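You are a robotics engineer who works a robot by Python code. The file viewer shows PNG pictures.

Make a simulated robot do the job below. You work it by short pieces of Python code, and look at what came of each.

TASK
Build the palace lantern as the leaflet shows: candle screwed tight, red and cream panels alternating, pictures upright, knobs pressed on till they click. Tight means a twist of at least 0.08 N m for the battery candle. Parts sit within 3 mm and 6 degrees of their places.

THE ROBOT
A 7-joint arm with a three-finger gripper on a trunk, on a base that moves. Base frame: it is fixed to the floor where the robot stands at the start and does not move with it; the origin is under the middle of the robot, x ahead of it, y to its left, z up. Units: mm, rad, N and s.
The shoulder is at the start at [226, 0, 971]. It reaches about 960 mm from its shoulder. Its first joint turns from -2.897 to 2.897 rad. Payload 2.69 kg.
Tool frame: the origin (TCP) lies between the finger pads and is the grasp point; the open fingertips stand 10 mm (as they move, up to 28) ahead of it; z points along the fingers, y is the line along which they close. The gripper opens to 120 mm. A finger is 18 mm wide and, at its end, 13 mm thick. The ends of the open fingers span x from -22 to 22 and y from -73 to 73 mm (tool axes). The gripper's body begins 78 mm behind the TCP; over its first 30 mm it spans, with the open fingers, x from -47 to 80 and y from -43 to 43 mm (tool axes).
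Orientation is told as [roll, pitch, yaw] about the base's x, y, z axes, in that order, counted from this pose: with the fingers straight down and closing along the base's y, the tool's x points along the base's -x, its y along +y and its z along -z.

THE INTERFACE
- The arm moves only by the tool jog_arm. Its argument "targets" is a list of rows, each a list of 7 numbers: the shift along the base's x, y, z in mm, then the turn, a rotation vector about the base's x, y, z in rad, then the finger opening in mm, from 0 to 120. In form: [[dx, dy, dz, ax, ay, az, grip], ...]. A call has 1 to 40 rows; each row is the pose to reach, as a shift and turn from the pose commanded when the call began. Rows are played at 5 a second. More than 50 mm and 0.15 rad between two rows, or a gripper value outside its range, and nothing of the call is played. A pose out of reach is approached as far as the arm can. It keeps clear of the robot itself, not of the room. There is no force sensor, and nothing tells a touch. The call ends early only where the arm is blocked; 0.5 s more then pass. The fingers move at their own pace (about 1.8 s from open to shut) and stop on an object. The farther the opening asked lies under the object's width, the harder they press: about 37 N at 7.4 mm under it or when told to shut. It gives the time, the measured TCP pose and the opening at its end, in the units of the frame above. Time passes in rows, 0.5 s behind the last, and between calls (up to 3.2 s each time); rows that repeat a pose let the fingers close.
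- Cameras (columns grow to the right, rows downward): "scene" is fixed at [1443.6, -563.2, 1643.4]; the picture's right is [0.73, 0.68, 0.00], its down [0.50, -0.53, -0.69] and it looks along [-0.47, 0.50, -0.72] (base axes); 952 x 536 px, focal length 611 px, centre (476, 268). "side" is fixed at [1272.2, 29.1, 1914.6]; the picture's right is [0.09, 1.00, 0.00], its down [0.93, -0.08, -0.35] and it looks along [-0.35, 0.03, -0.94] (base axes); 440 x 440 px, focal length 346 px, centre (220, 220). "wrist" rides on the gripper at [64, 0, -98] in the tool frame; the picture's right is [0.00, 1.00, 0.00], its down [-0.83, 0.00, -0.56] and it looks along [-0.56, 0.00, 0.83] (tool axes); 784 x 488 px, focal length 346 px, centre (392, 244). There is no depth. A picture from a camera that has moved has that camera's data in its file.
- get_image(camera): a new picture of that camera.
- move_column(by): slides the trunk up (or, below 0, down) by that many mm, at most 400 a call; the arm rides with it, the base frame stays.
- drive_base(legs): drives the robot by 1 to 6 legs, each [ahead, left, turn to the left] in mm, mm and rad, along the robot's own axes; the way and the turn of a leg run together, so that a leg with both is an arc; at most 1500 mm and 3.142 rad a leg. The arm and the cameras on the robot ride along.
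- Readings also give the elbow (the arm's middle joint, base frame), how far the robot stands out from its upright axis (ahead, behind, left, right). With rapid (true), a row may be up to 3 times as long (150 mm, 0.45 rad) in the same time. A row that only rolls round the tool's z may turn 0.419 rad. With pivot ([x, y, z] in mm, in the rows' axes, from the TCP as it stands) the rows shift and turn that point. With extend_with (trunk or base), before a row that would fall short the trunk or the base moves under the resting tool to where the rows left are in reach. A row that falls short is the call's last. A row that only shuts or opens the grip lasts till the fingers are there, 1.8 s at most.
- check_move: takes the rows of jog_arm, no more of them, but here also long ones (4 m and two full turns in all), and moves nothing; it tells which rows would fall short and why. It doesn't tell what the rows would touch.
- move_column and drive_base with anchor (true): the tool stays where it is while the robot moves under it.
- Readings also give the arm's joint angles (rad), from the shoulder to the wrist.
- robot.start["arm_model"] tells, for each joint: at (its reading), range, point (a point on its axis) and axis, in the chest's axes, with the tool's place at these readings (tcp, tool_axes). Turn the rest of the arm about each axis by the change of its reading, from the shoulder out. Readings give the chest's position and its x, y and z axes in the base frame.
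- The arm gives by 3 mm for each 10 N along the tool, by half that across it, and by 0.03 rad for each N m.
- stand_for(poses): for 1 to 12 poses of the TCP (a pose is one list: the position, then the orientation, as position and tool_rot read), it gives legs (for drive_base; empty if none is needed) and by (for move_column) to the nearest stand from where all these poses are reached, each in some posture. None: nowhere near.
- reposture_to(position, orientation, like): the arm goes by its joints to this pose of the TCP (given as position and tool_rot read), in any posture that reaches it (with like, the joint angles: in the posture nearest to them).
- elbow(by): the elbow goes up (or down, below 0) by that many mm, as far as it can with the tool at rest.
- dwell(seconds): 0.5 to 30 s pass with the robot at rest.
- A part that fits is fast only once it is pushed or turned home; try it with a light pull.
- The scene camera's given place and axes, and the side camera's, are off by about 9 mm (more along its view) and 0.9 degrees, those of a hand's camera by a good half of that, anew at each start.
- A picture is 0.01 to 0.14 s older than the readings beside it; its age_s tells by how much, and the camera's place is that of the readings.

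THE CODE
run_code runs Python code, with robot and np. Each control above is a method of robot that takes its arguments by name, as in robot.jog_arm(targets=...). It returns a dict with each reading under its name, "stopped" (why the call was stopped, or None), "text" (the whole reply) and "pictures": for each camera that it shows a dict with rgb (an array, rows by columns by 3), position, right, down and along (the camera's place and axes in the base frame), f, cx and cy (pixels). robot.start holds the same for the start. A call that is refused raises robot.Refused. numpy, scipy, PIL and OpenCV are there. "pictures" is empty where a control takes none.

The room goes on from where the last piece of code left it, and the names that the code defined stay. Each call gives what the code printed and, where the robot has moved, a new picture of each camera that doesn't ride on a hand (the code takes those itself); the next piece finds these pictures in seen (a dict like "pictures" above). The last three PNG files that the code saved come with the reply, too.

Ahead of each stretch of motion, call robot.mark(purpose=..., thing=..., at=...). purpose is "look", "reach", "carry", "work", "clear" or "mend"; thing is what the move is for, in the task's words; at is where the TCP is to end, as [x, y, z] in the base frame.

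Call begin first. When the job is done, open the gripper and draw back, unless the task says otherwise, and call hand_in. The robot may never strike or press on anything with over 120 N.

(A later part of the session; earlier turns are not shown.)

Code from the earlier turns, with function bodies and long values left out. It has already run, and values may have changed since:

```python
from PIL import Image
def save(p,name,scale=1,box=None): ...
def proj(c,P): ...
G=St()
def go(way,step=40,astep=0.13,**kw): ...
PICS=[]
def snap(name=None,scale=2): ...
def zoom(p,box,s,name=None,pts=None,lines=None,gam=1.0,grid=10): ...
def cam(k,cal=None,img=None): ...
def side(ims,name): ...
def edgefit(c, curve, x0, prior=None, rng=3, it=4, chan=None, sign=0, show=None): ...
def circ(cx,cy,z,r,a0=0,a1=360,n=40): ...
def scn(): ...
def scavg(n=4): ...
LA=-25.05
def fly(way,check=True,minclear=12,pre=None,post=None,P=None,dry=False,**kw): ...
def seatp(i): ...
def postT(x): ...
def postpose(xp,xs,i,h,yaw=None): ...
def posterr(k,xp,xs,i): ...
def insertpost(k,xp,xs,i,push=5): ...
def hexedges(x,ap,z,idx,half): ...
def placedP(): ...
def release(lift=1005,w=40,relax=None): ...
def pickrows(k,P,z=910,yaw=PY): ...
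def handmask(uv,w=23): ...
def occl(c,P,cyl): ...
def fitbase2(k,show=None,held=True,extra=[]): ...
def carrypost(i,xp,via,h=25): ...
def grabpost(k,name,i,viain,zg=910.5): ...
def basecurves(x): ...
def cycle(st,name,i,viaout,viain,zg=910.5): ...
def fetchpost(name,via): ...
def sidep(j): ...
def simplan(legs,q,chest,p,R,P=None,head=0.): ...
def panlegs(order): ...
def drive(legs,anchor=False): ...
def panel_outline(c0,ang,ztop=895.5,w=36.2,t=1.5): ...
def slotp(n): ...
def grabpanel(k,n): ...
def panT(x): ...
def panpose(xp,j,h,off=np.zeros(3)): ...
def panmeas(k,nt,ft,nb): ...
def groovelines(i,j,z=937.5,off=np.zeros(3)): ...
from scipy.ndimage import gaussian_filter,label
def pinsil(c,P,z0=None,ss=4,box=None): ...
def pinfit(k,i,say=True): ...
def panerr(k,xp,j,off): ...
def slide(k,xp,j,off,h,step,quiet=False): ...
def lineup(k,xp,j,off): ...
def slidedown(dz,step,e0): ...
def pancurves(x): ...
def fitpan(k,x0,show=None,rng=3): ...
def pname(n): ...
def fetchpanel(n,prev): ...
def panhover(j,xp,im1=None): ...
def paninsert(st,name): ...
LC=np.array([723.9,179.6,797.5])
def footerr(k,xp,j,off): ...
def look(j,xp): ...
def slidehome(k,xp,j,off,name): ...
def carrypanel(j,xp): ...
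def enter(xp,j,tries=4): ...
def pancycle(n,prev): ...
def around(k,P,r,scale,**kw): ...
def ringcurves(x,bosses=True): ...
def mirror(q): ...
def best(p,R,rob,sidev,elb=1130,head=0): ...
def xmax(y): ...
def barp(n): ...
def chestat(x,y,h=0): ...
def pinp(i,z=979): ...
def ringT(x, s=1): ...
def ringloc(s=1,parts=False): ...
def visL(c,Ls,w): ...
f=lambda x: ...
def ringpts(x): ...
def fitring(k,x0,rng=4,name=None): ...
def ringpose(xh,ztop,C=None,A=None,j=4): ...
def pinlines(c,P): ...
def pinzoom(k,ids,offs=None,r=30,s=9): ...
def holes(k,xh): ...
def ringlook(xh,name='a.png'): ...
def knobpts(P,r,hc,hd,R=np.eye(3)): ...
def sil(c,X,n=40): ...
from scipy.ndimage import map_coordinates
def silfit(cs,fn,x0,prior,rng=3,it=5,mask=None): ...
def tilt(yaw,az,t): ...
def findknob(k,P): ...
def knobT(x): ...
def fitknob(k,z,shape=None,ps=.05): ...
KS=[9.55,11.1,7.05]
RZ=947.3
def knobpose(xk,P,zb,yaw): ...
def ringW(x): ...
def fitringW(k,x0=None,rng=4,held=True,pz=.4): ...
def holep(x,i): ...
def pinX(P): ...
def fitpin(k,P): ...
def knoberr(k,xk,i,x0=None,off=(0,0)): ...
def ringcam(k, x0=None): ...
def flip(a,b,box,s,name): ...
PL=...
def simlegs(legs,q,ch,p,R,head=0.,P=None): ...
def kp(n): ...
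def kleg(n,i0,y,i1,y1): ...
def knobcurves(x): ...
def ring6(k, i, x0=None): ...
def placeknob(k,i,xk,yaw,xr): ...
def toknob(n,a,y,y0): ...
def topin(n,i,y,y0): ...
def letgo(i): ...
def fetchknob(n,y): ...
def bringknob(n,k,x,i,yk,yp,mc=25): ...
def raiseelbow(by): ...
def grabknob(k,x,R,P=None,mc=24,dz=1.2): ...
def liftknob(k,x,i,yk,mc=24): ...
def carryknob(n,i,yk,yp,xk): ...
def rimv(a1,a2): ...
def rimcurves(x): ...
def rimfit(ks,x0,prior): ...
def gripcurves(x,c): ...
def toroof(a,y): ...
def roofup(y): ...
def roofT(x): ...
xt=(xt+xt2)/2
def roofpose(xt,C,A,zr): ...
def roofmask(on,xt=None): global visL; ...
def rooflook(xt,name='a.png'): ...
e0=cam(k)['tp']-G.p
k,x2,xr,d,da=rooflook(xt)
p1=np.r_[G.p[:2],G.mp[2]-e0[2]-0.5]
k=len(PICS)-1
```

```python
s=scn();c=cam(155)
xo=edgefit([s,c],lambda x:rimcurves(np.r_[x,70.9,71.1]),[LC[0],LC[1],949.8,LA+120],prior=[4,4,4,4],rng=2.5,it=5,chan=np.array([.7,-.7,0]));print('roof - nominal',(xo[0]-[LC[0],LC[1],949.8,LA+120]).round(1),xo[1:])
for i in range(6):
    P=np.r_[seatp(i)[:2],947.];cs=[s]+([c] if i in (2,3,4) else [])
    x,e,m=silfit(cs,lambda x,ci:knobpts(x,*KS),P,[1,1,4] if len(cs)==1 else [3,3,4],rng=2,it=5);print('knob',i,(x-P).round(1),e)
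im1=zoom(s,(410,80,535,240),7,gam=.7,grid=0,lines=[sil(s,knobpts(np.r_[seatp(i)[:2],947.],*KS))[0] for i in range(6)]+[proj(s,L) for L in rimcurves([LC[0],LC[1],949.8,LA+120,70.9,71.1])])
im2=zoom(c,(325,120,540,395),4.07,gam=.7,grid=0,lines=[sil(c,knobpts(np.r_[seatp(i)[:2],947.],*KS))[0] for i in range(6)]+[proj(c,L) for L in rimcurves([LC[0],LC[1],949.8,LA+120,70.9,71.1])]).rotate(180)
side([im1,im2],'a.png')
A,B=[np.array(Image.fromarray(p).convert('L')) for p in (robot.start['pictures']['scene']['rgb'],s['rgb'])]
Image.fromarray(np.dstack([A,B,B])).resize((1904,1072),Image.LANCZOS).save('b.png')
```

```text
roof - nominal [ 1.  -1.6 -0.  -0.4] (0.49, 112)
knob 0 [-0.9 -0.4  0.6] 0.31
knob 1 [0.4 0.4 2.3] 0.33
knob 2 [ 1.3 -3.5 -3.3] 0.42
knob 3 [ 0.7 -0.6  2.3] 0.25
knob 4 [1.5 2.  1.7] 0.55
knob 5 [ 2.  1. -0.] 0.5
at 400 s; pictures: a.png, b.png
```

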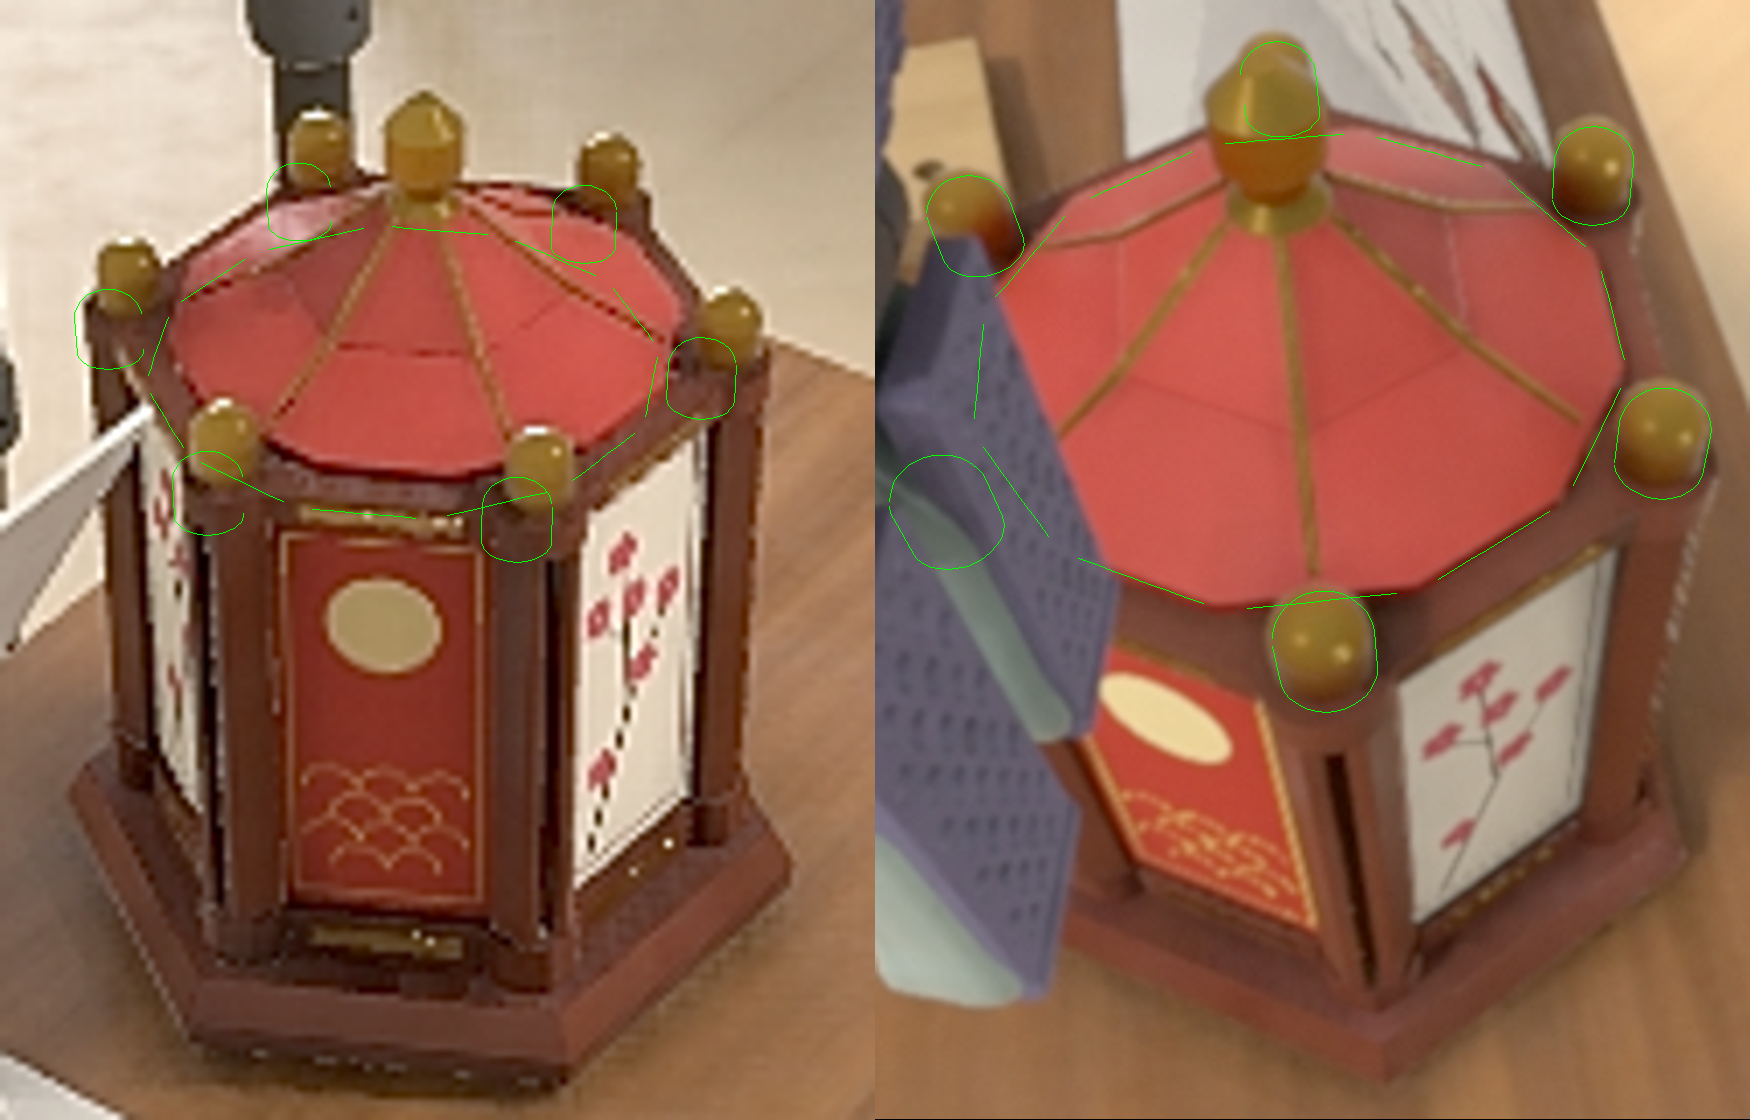

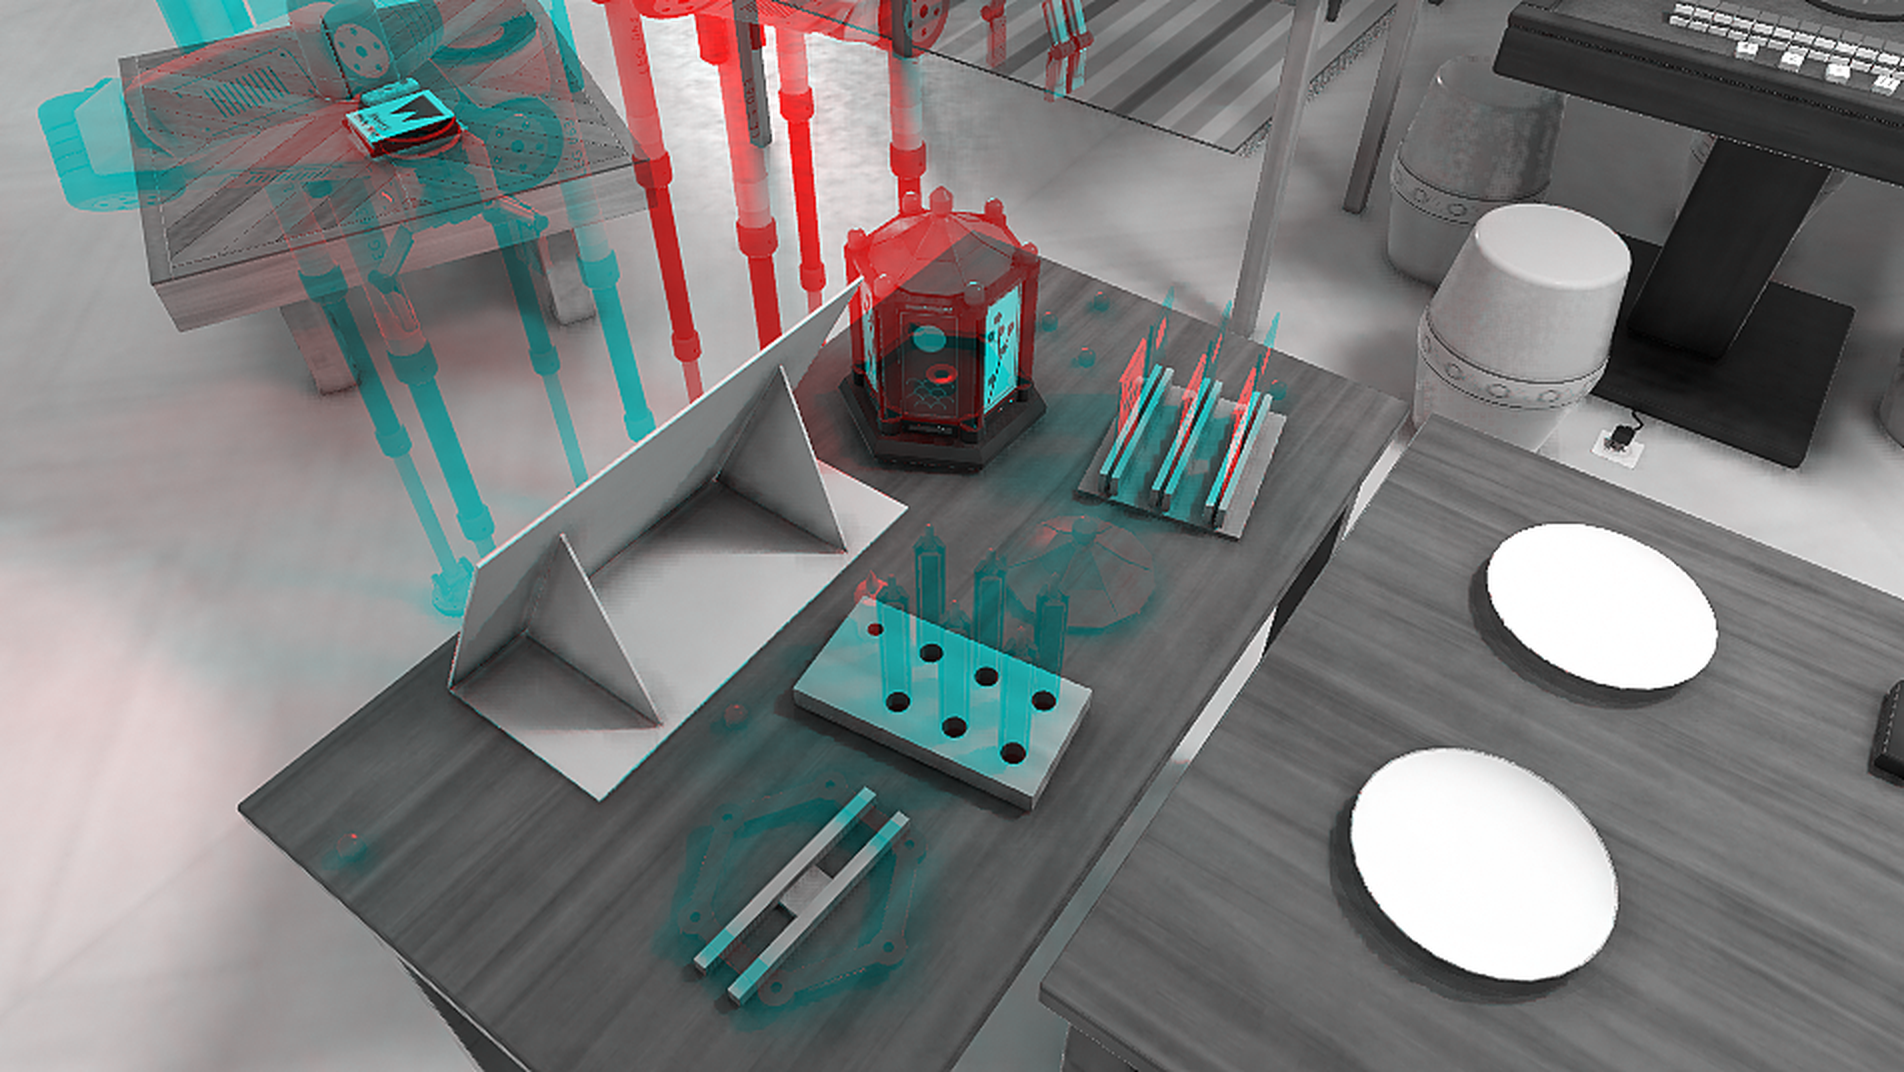

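```python
sc=dict(cam('sc'));sc['rgb']=scn()['rgb']
for nm,cc,ids in (('scene',sc,range(6)),('wrist',cam(155),(2,3,4))):
    for i in ids:
        P=np.r_[seatp(i)[:2],947.]
        x,e,m=silfit([cc],lambda x,ci:knobpts(x,*KS),P,[.7,.7,4],rng=2,it=5);print(nm,'knob',i,(x-P).round(1),e)
xo=edgefit(sc,lambda x:rimcurves(np.r_[x,70.9,71.1]),[LC[0],LC[1],949.8,LA+120],prior=[1,1,4,4],rng=2,it=5,chan=np.array([.7,-.7,0]));print('roof - nominal',(xo[0]-[LC[0],LC[1],949.8,LA+120]).round(1),xo[1:])
zoom(sc,(410,80,535,240),9,'a.png',gam=.7,grid=0,lines=[sil(sc,knobpts(np.r_[seatp(i)[:2],947.],*KS))[0] for i in range(6)]+[proj(sc,L) for L in rimcurves([LC[0],LC[1],949.8,LA+120,70.9,71.1])])
```

```text
scene knob 0 [0.2 0.2 3.8] 0.27
scene knob 1 [0.5 0.6 2.3] 0.53
scene knob 2 [0.1 0.1 0.4] 0.47
scene knob 3 [0.7 1.6 1.7] 0.61
scene knob 4 [0.2 0.8 1.8] 0.53
scene knob 5 [-0.3 -0.2  3.2] 0.3
wrist knob 2 [ 0.8 -0.1  2.4] 0.27
wrist knob 3 [ 0.7 -0.1  2.9] 0.23
wrist knob 4 [ 0.4 -0.1  2.3] 0.29
roof - nominal [0.3 0.5 0.7 0.4] (0.25, 88)
at 400 s; pictures: a.png
```

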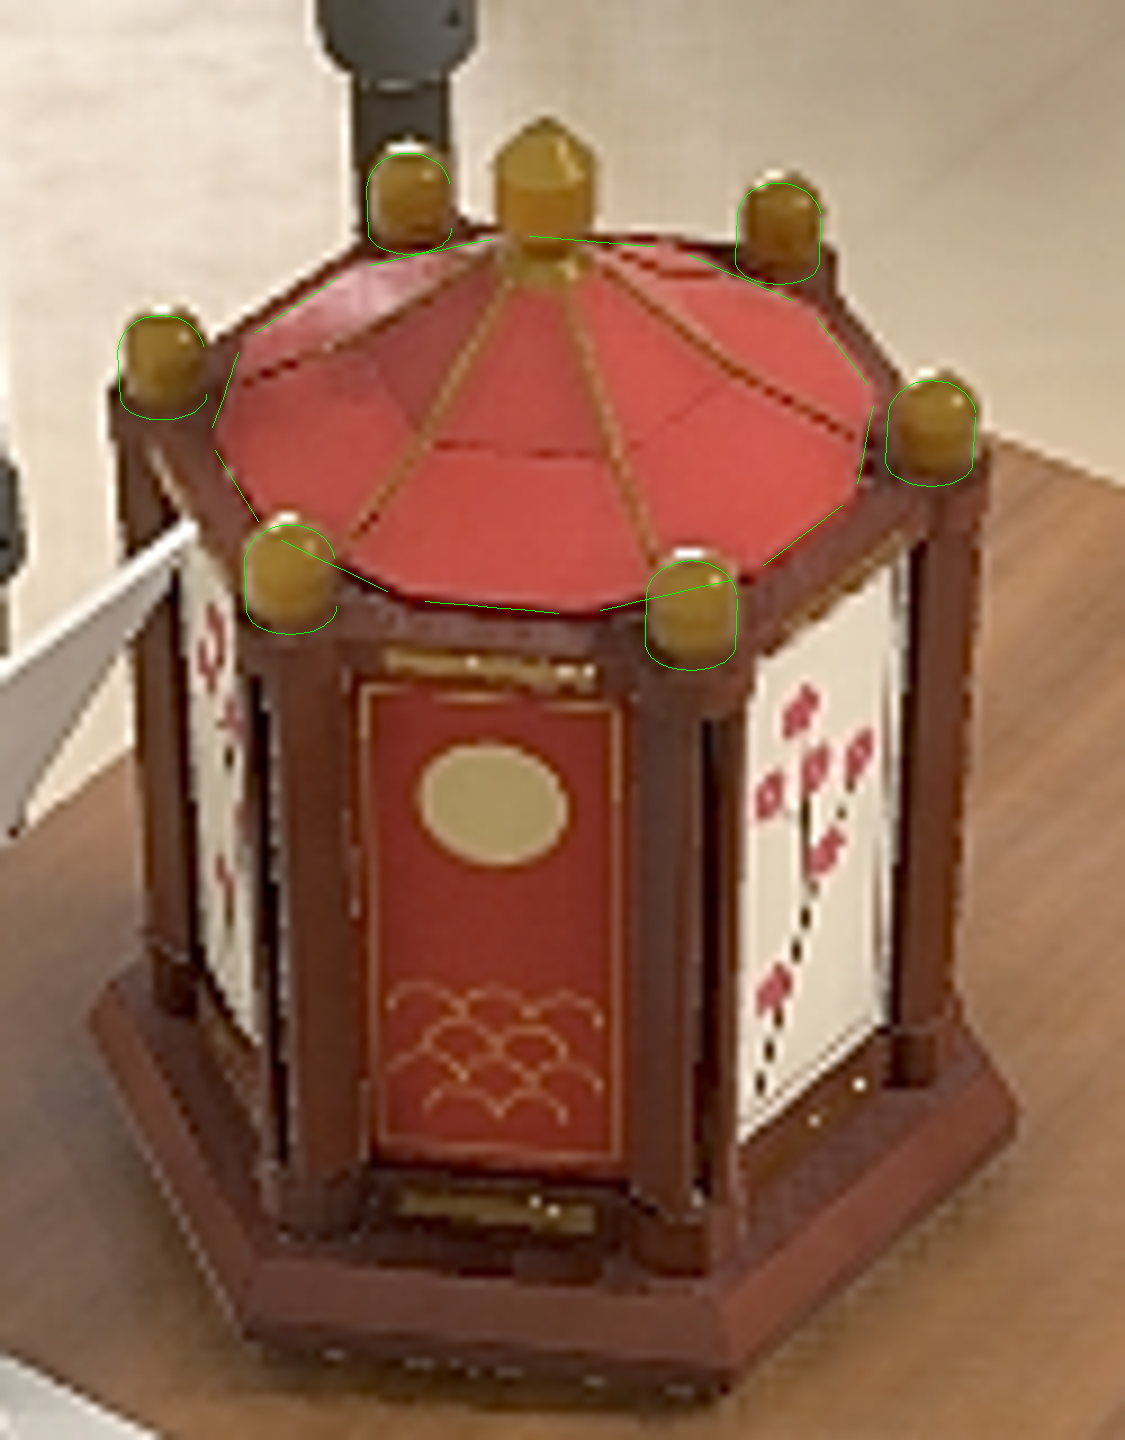

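```python
KT={'k1':(714.9,373.4),'k2':(734.3,446.8),'k3':(789.4,350.7),'k4':(980.4,451.6),'k5':(882.5,-246),'k6':(757.3,-535.7)}
s0=cam('sc')
print('scene, on the table:',[round(silfit([s0],lambda x,ci:knobpts(x,*KS),[*v,748.5],[.7,.7,4],rng=2,it=5)[0][2]-748.5,1) for v in KT.values()])
def kz(k,P,s=11,r=26):
    c=cam(k);P=np.array(P,float);v=c['position']-P;a=np.degrees(np.arctan2(v[1],v[0]))
    im=around(k,P+[0,0,8],r,240/r,gam=.55,lines=[proj(c,circ(*P,9.5,a-60,a+60,12)),proj(c,circ(P[0],P[1],P[2]+11,9.5,a-30,a+30,8)),sil(c,knobpts(P,*KS))[0][::1]])
    return im
side([kz(15,[*KT['k1'],748.5]),kz(17,[*KT['k3'],748.5]),kz(11,[*KT['k3'],748.5]),kz(16,[*KT['k3'],748.5])],'a.png')
ims=[]
for k,i in ((145,4),(117,5),(137,3),(123,5)):
    xr=fitringW(k,pz=3);ims.append(kz(k,holep(xr,i),r=36))
side(ims,'b.png')
ims=[]
for k,i in ((154,1),(154,3),(138,2),(113,5)):
    c=cam(k)
    if k==154: xr=np.array([LC[0]-.32,LC[1]-.2,RZ-1.9,LA+.1])
    else: xr=fitringW(k,pz=3)
    ims.append(kz(k,holep(xr,i),r=48))
side(ims,'c.png')
```

```text
scene, on the table: [np.float64(-1.6), np.float64(-0.3), np.float64(-4.6), np.float64(-0.9), np.float64(2.2), np.float64(-1.5)]
ring [-0.26, 0.21, -1.0, -0.27] 0.26 90
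ring [-0.91, 0.23, -1.01, 0.32] 0.25 88
ring [1.6, -0.3, -0.89, 0.15] 0.4 139
ring [0.24, -0.26, -1.62, 0.06] 0.26 139
ring [-0.41, -0.04, -0.38, 0.11] 0.45 132
ring [-0.6, 1.62, -0.98, 0.29] 0.52 54
at 400 s; pictures: a.png, b.png, c.png
```

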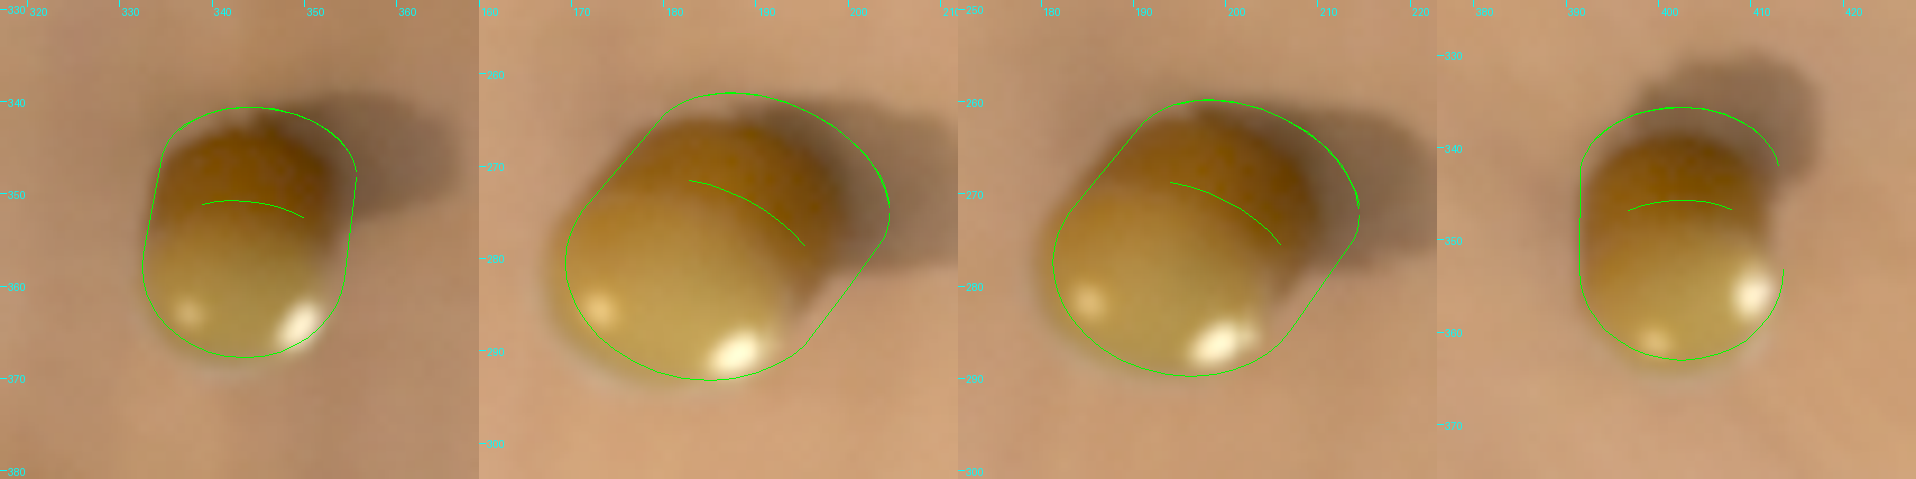

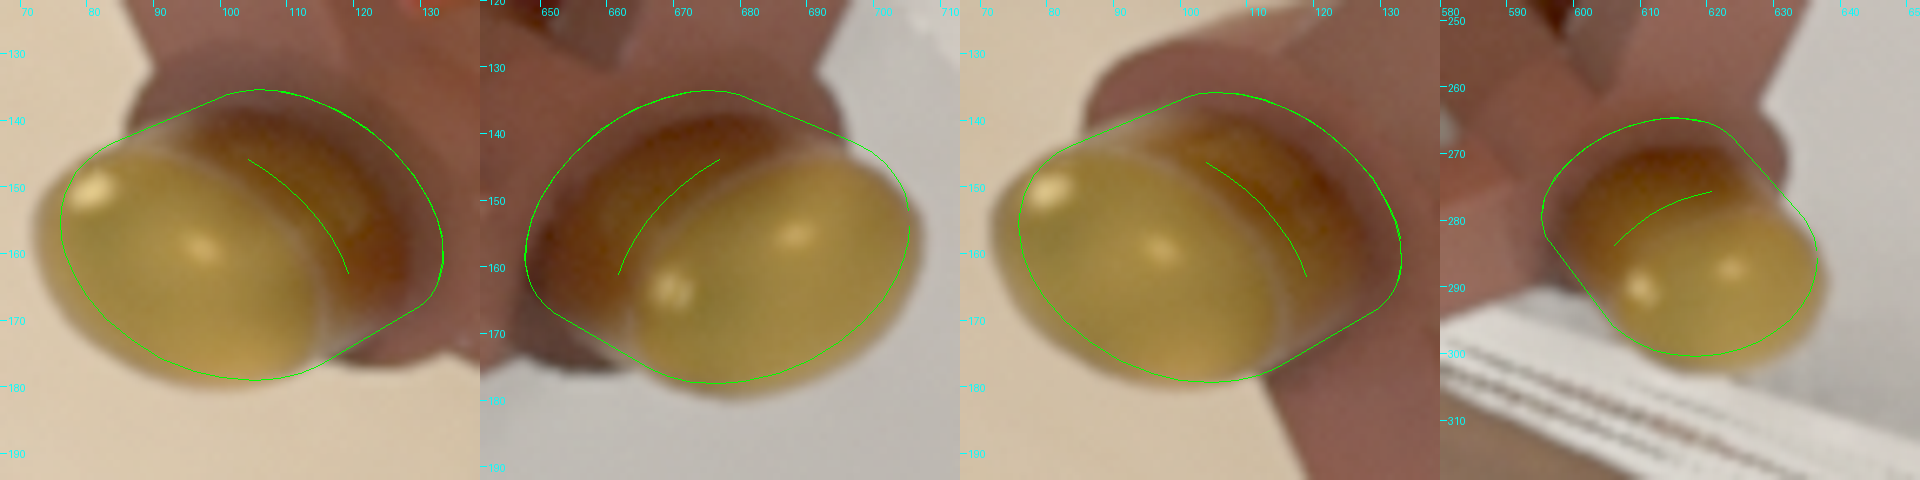

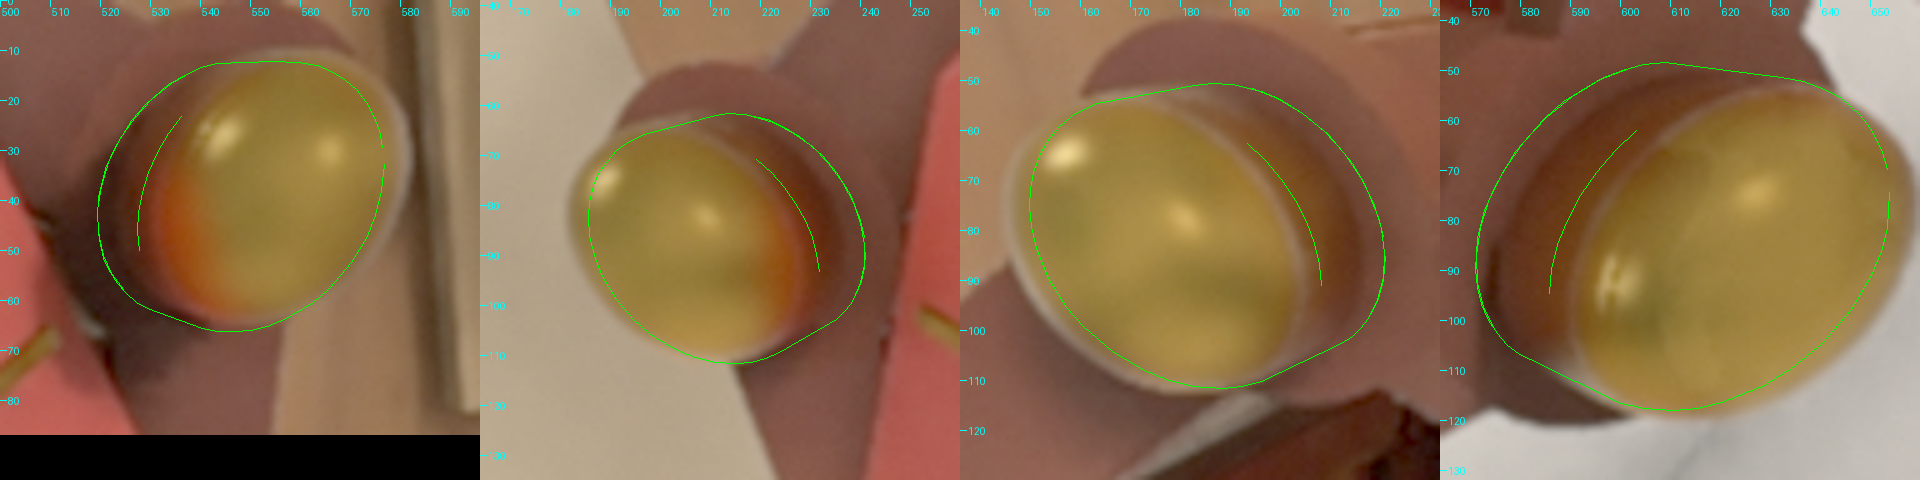

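```python
def patch(k,C,z,r=30,st=.6):
    c=cam(k);g=np.arange(-r,r+.1,st);X,Y=np.meshgrid(g+C[0],g+C[1]);u=proj(c,np.c_[X.ravel(),Y.ravel(),np.full(X.size,z)])
    if not((u[:,0]>3).all() and (u[:,0]<781).all() and (u[:,1]>3).all() and (u[:,1]<440).all()) or handmask(u,PICS[k]['w']+10).any(): return None
    a=map_coordinates(np.log(c['rgb'].astype(float).sum(-1)+10),[u[:,1]-.5,u[:,0]-.5],order=1).reshape(X.shape)
    a=gaussian_filter(a,1.5)-gaussian_filter(a,9);return (a-a.mean())/a.std()
res=[]
for C in [(660,380),(680,440),(780,440),(840,440),(860,490),(930,500),(1030,490),(880,60),(880,130),(900,-400),(850,-470),(600,330)]:
    ks=[k for k in range(90,156) if ((np.r_[C,748]-cam(k)['position'])@cam(k)['along'])>50 and np.linalg.norm(np.r_[C,748]-cam(k)['position'])<480 and patch(k,C,748.5) is not None]
    zs=np.arange(741,756.1,.5);Pz={}
    for k in ks:
        L=[patch(k,C,z) for z in zs]
        if all(l is not None for l in L): Pz[k]=L
    for a in Pz:
        for b in Pz:
            if b<=a: continue
            t=[(np.r_[C,748]-cam(j)['position']) for j in (a,b)];par=np.linalg.norm(t[0][:2]/t[0][2]-t[1][:2]/t[1][2])
            if par<.45: continue
            n=np.array([(p*q).mean() for p,q in zip(Pz[a],Pz[b])]);j=n.argmax()
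            if n[j]>.6 and 0<j<len(zs)-1 and n[j]-min(n[0],n[-1])>.15: res.append((C,zs[j]))
z=np.array([r[1] for r in res]);print('table z',np.median(z),np.percentile(z,[25,75]),len(z))
for C in sorted(set(r[0] for r in res)): v=[r[1] for r in res if r[0]==C];print(C,np.median(v),len(v))
```

```text
table z 749.5 [749. 750.] 22
(600, 330) 749.25 4
(660, 380) 749.5 15
(900, -400) 750.0 3
at 400 s; pictures: none, as the robot has not moved
```

Request:
hand_in()

```text
Handed in.
```

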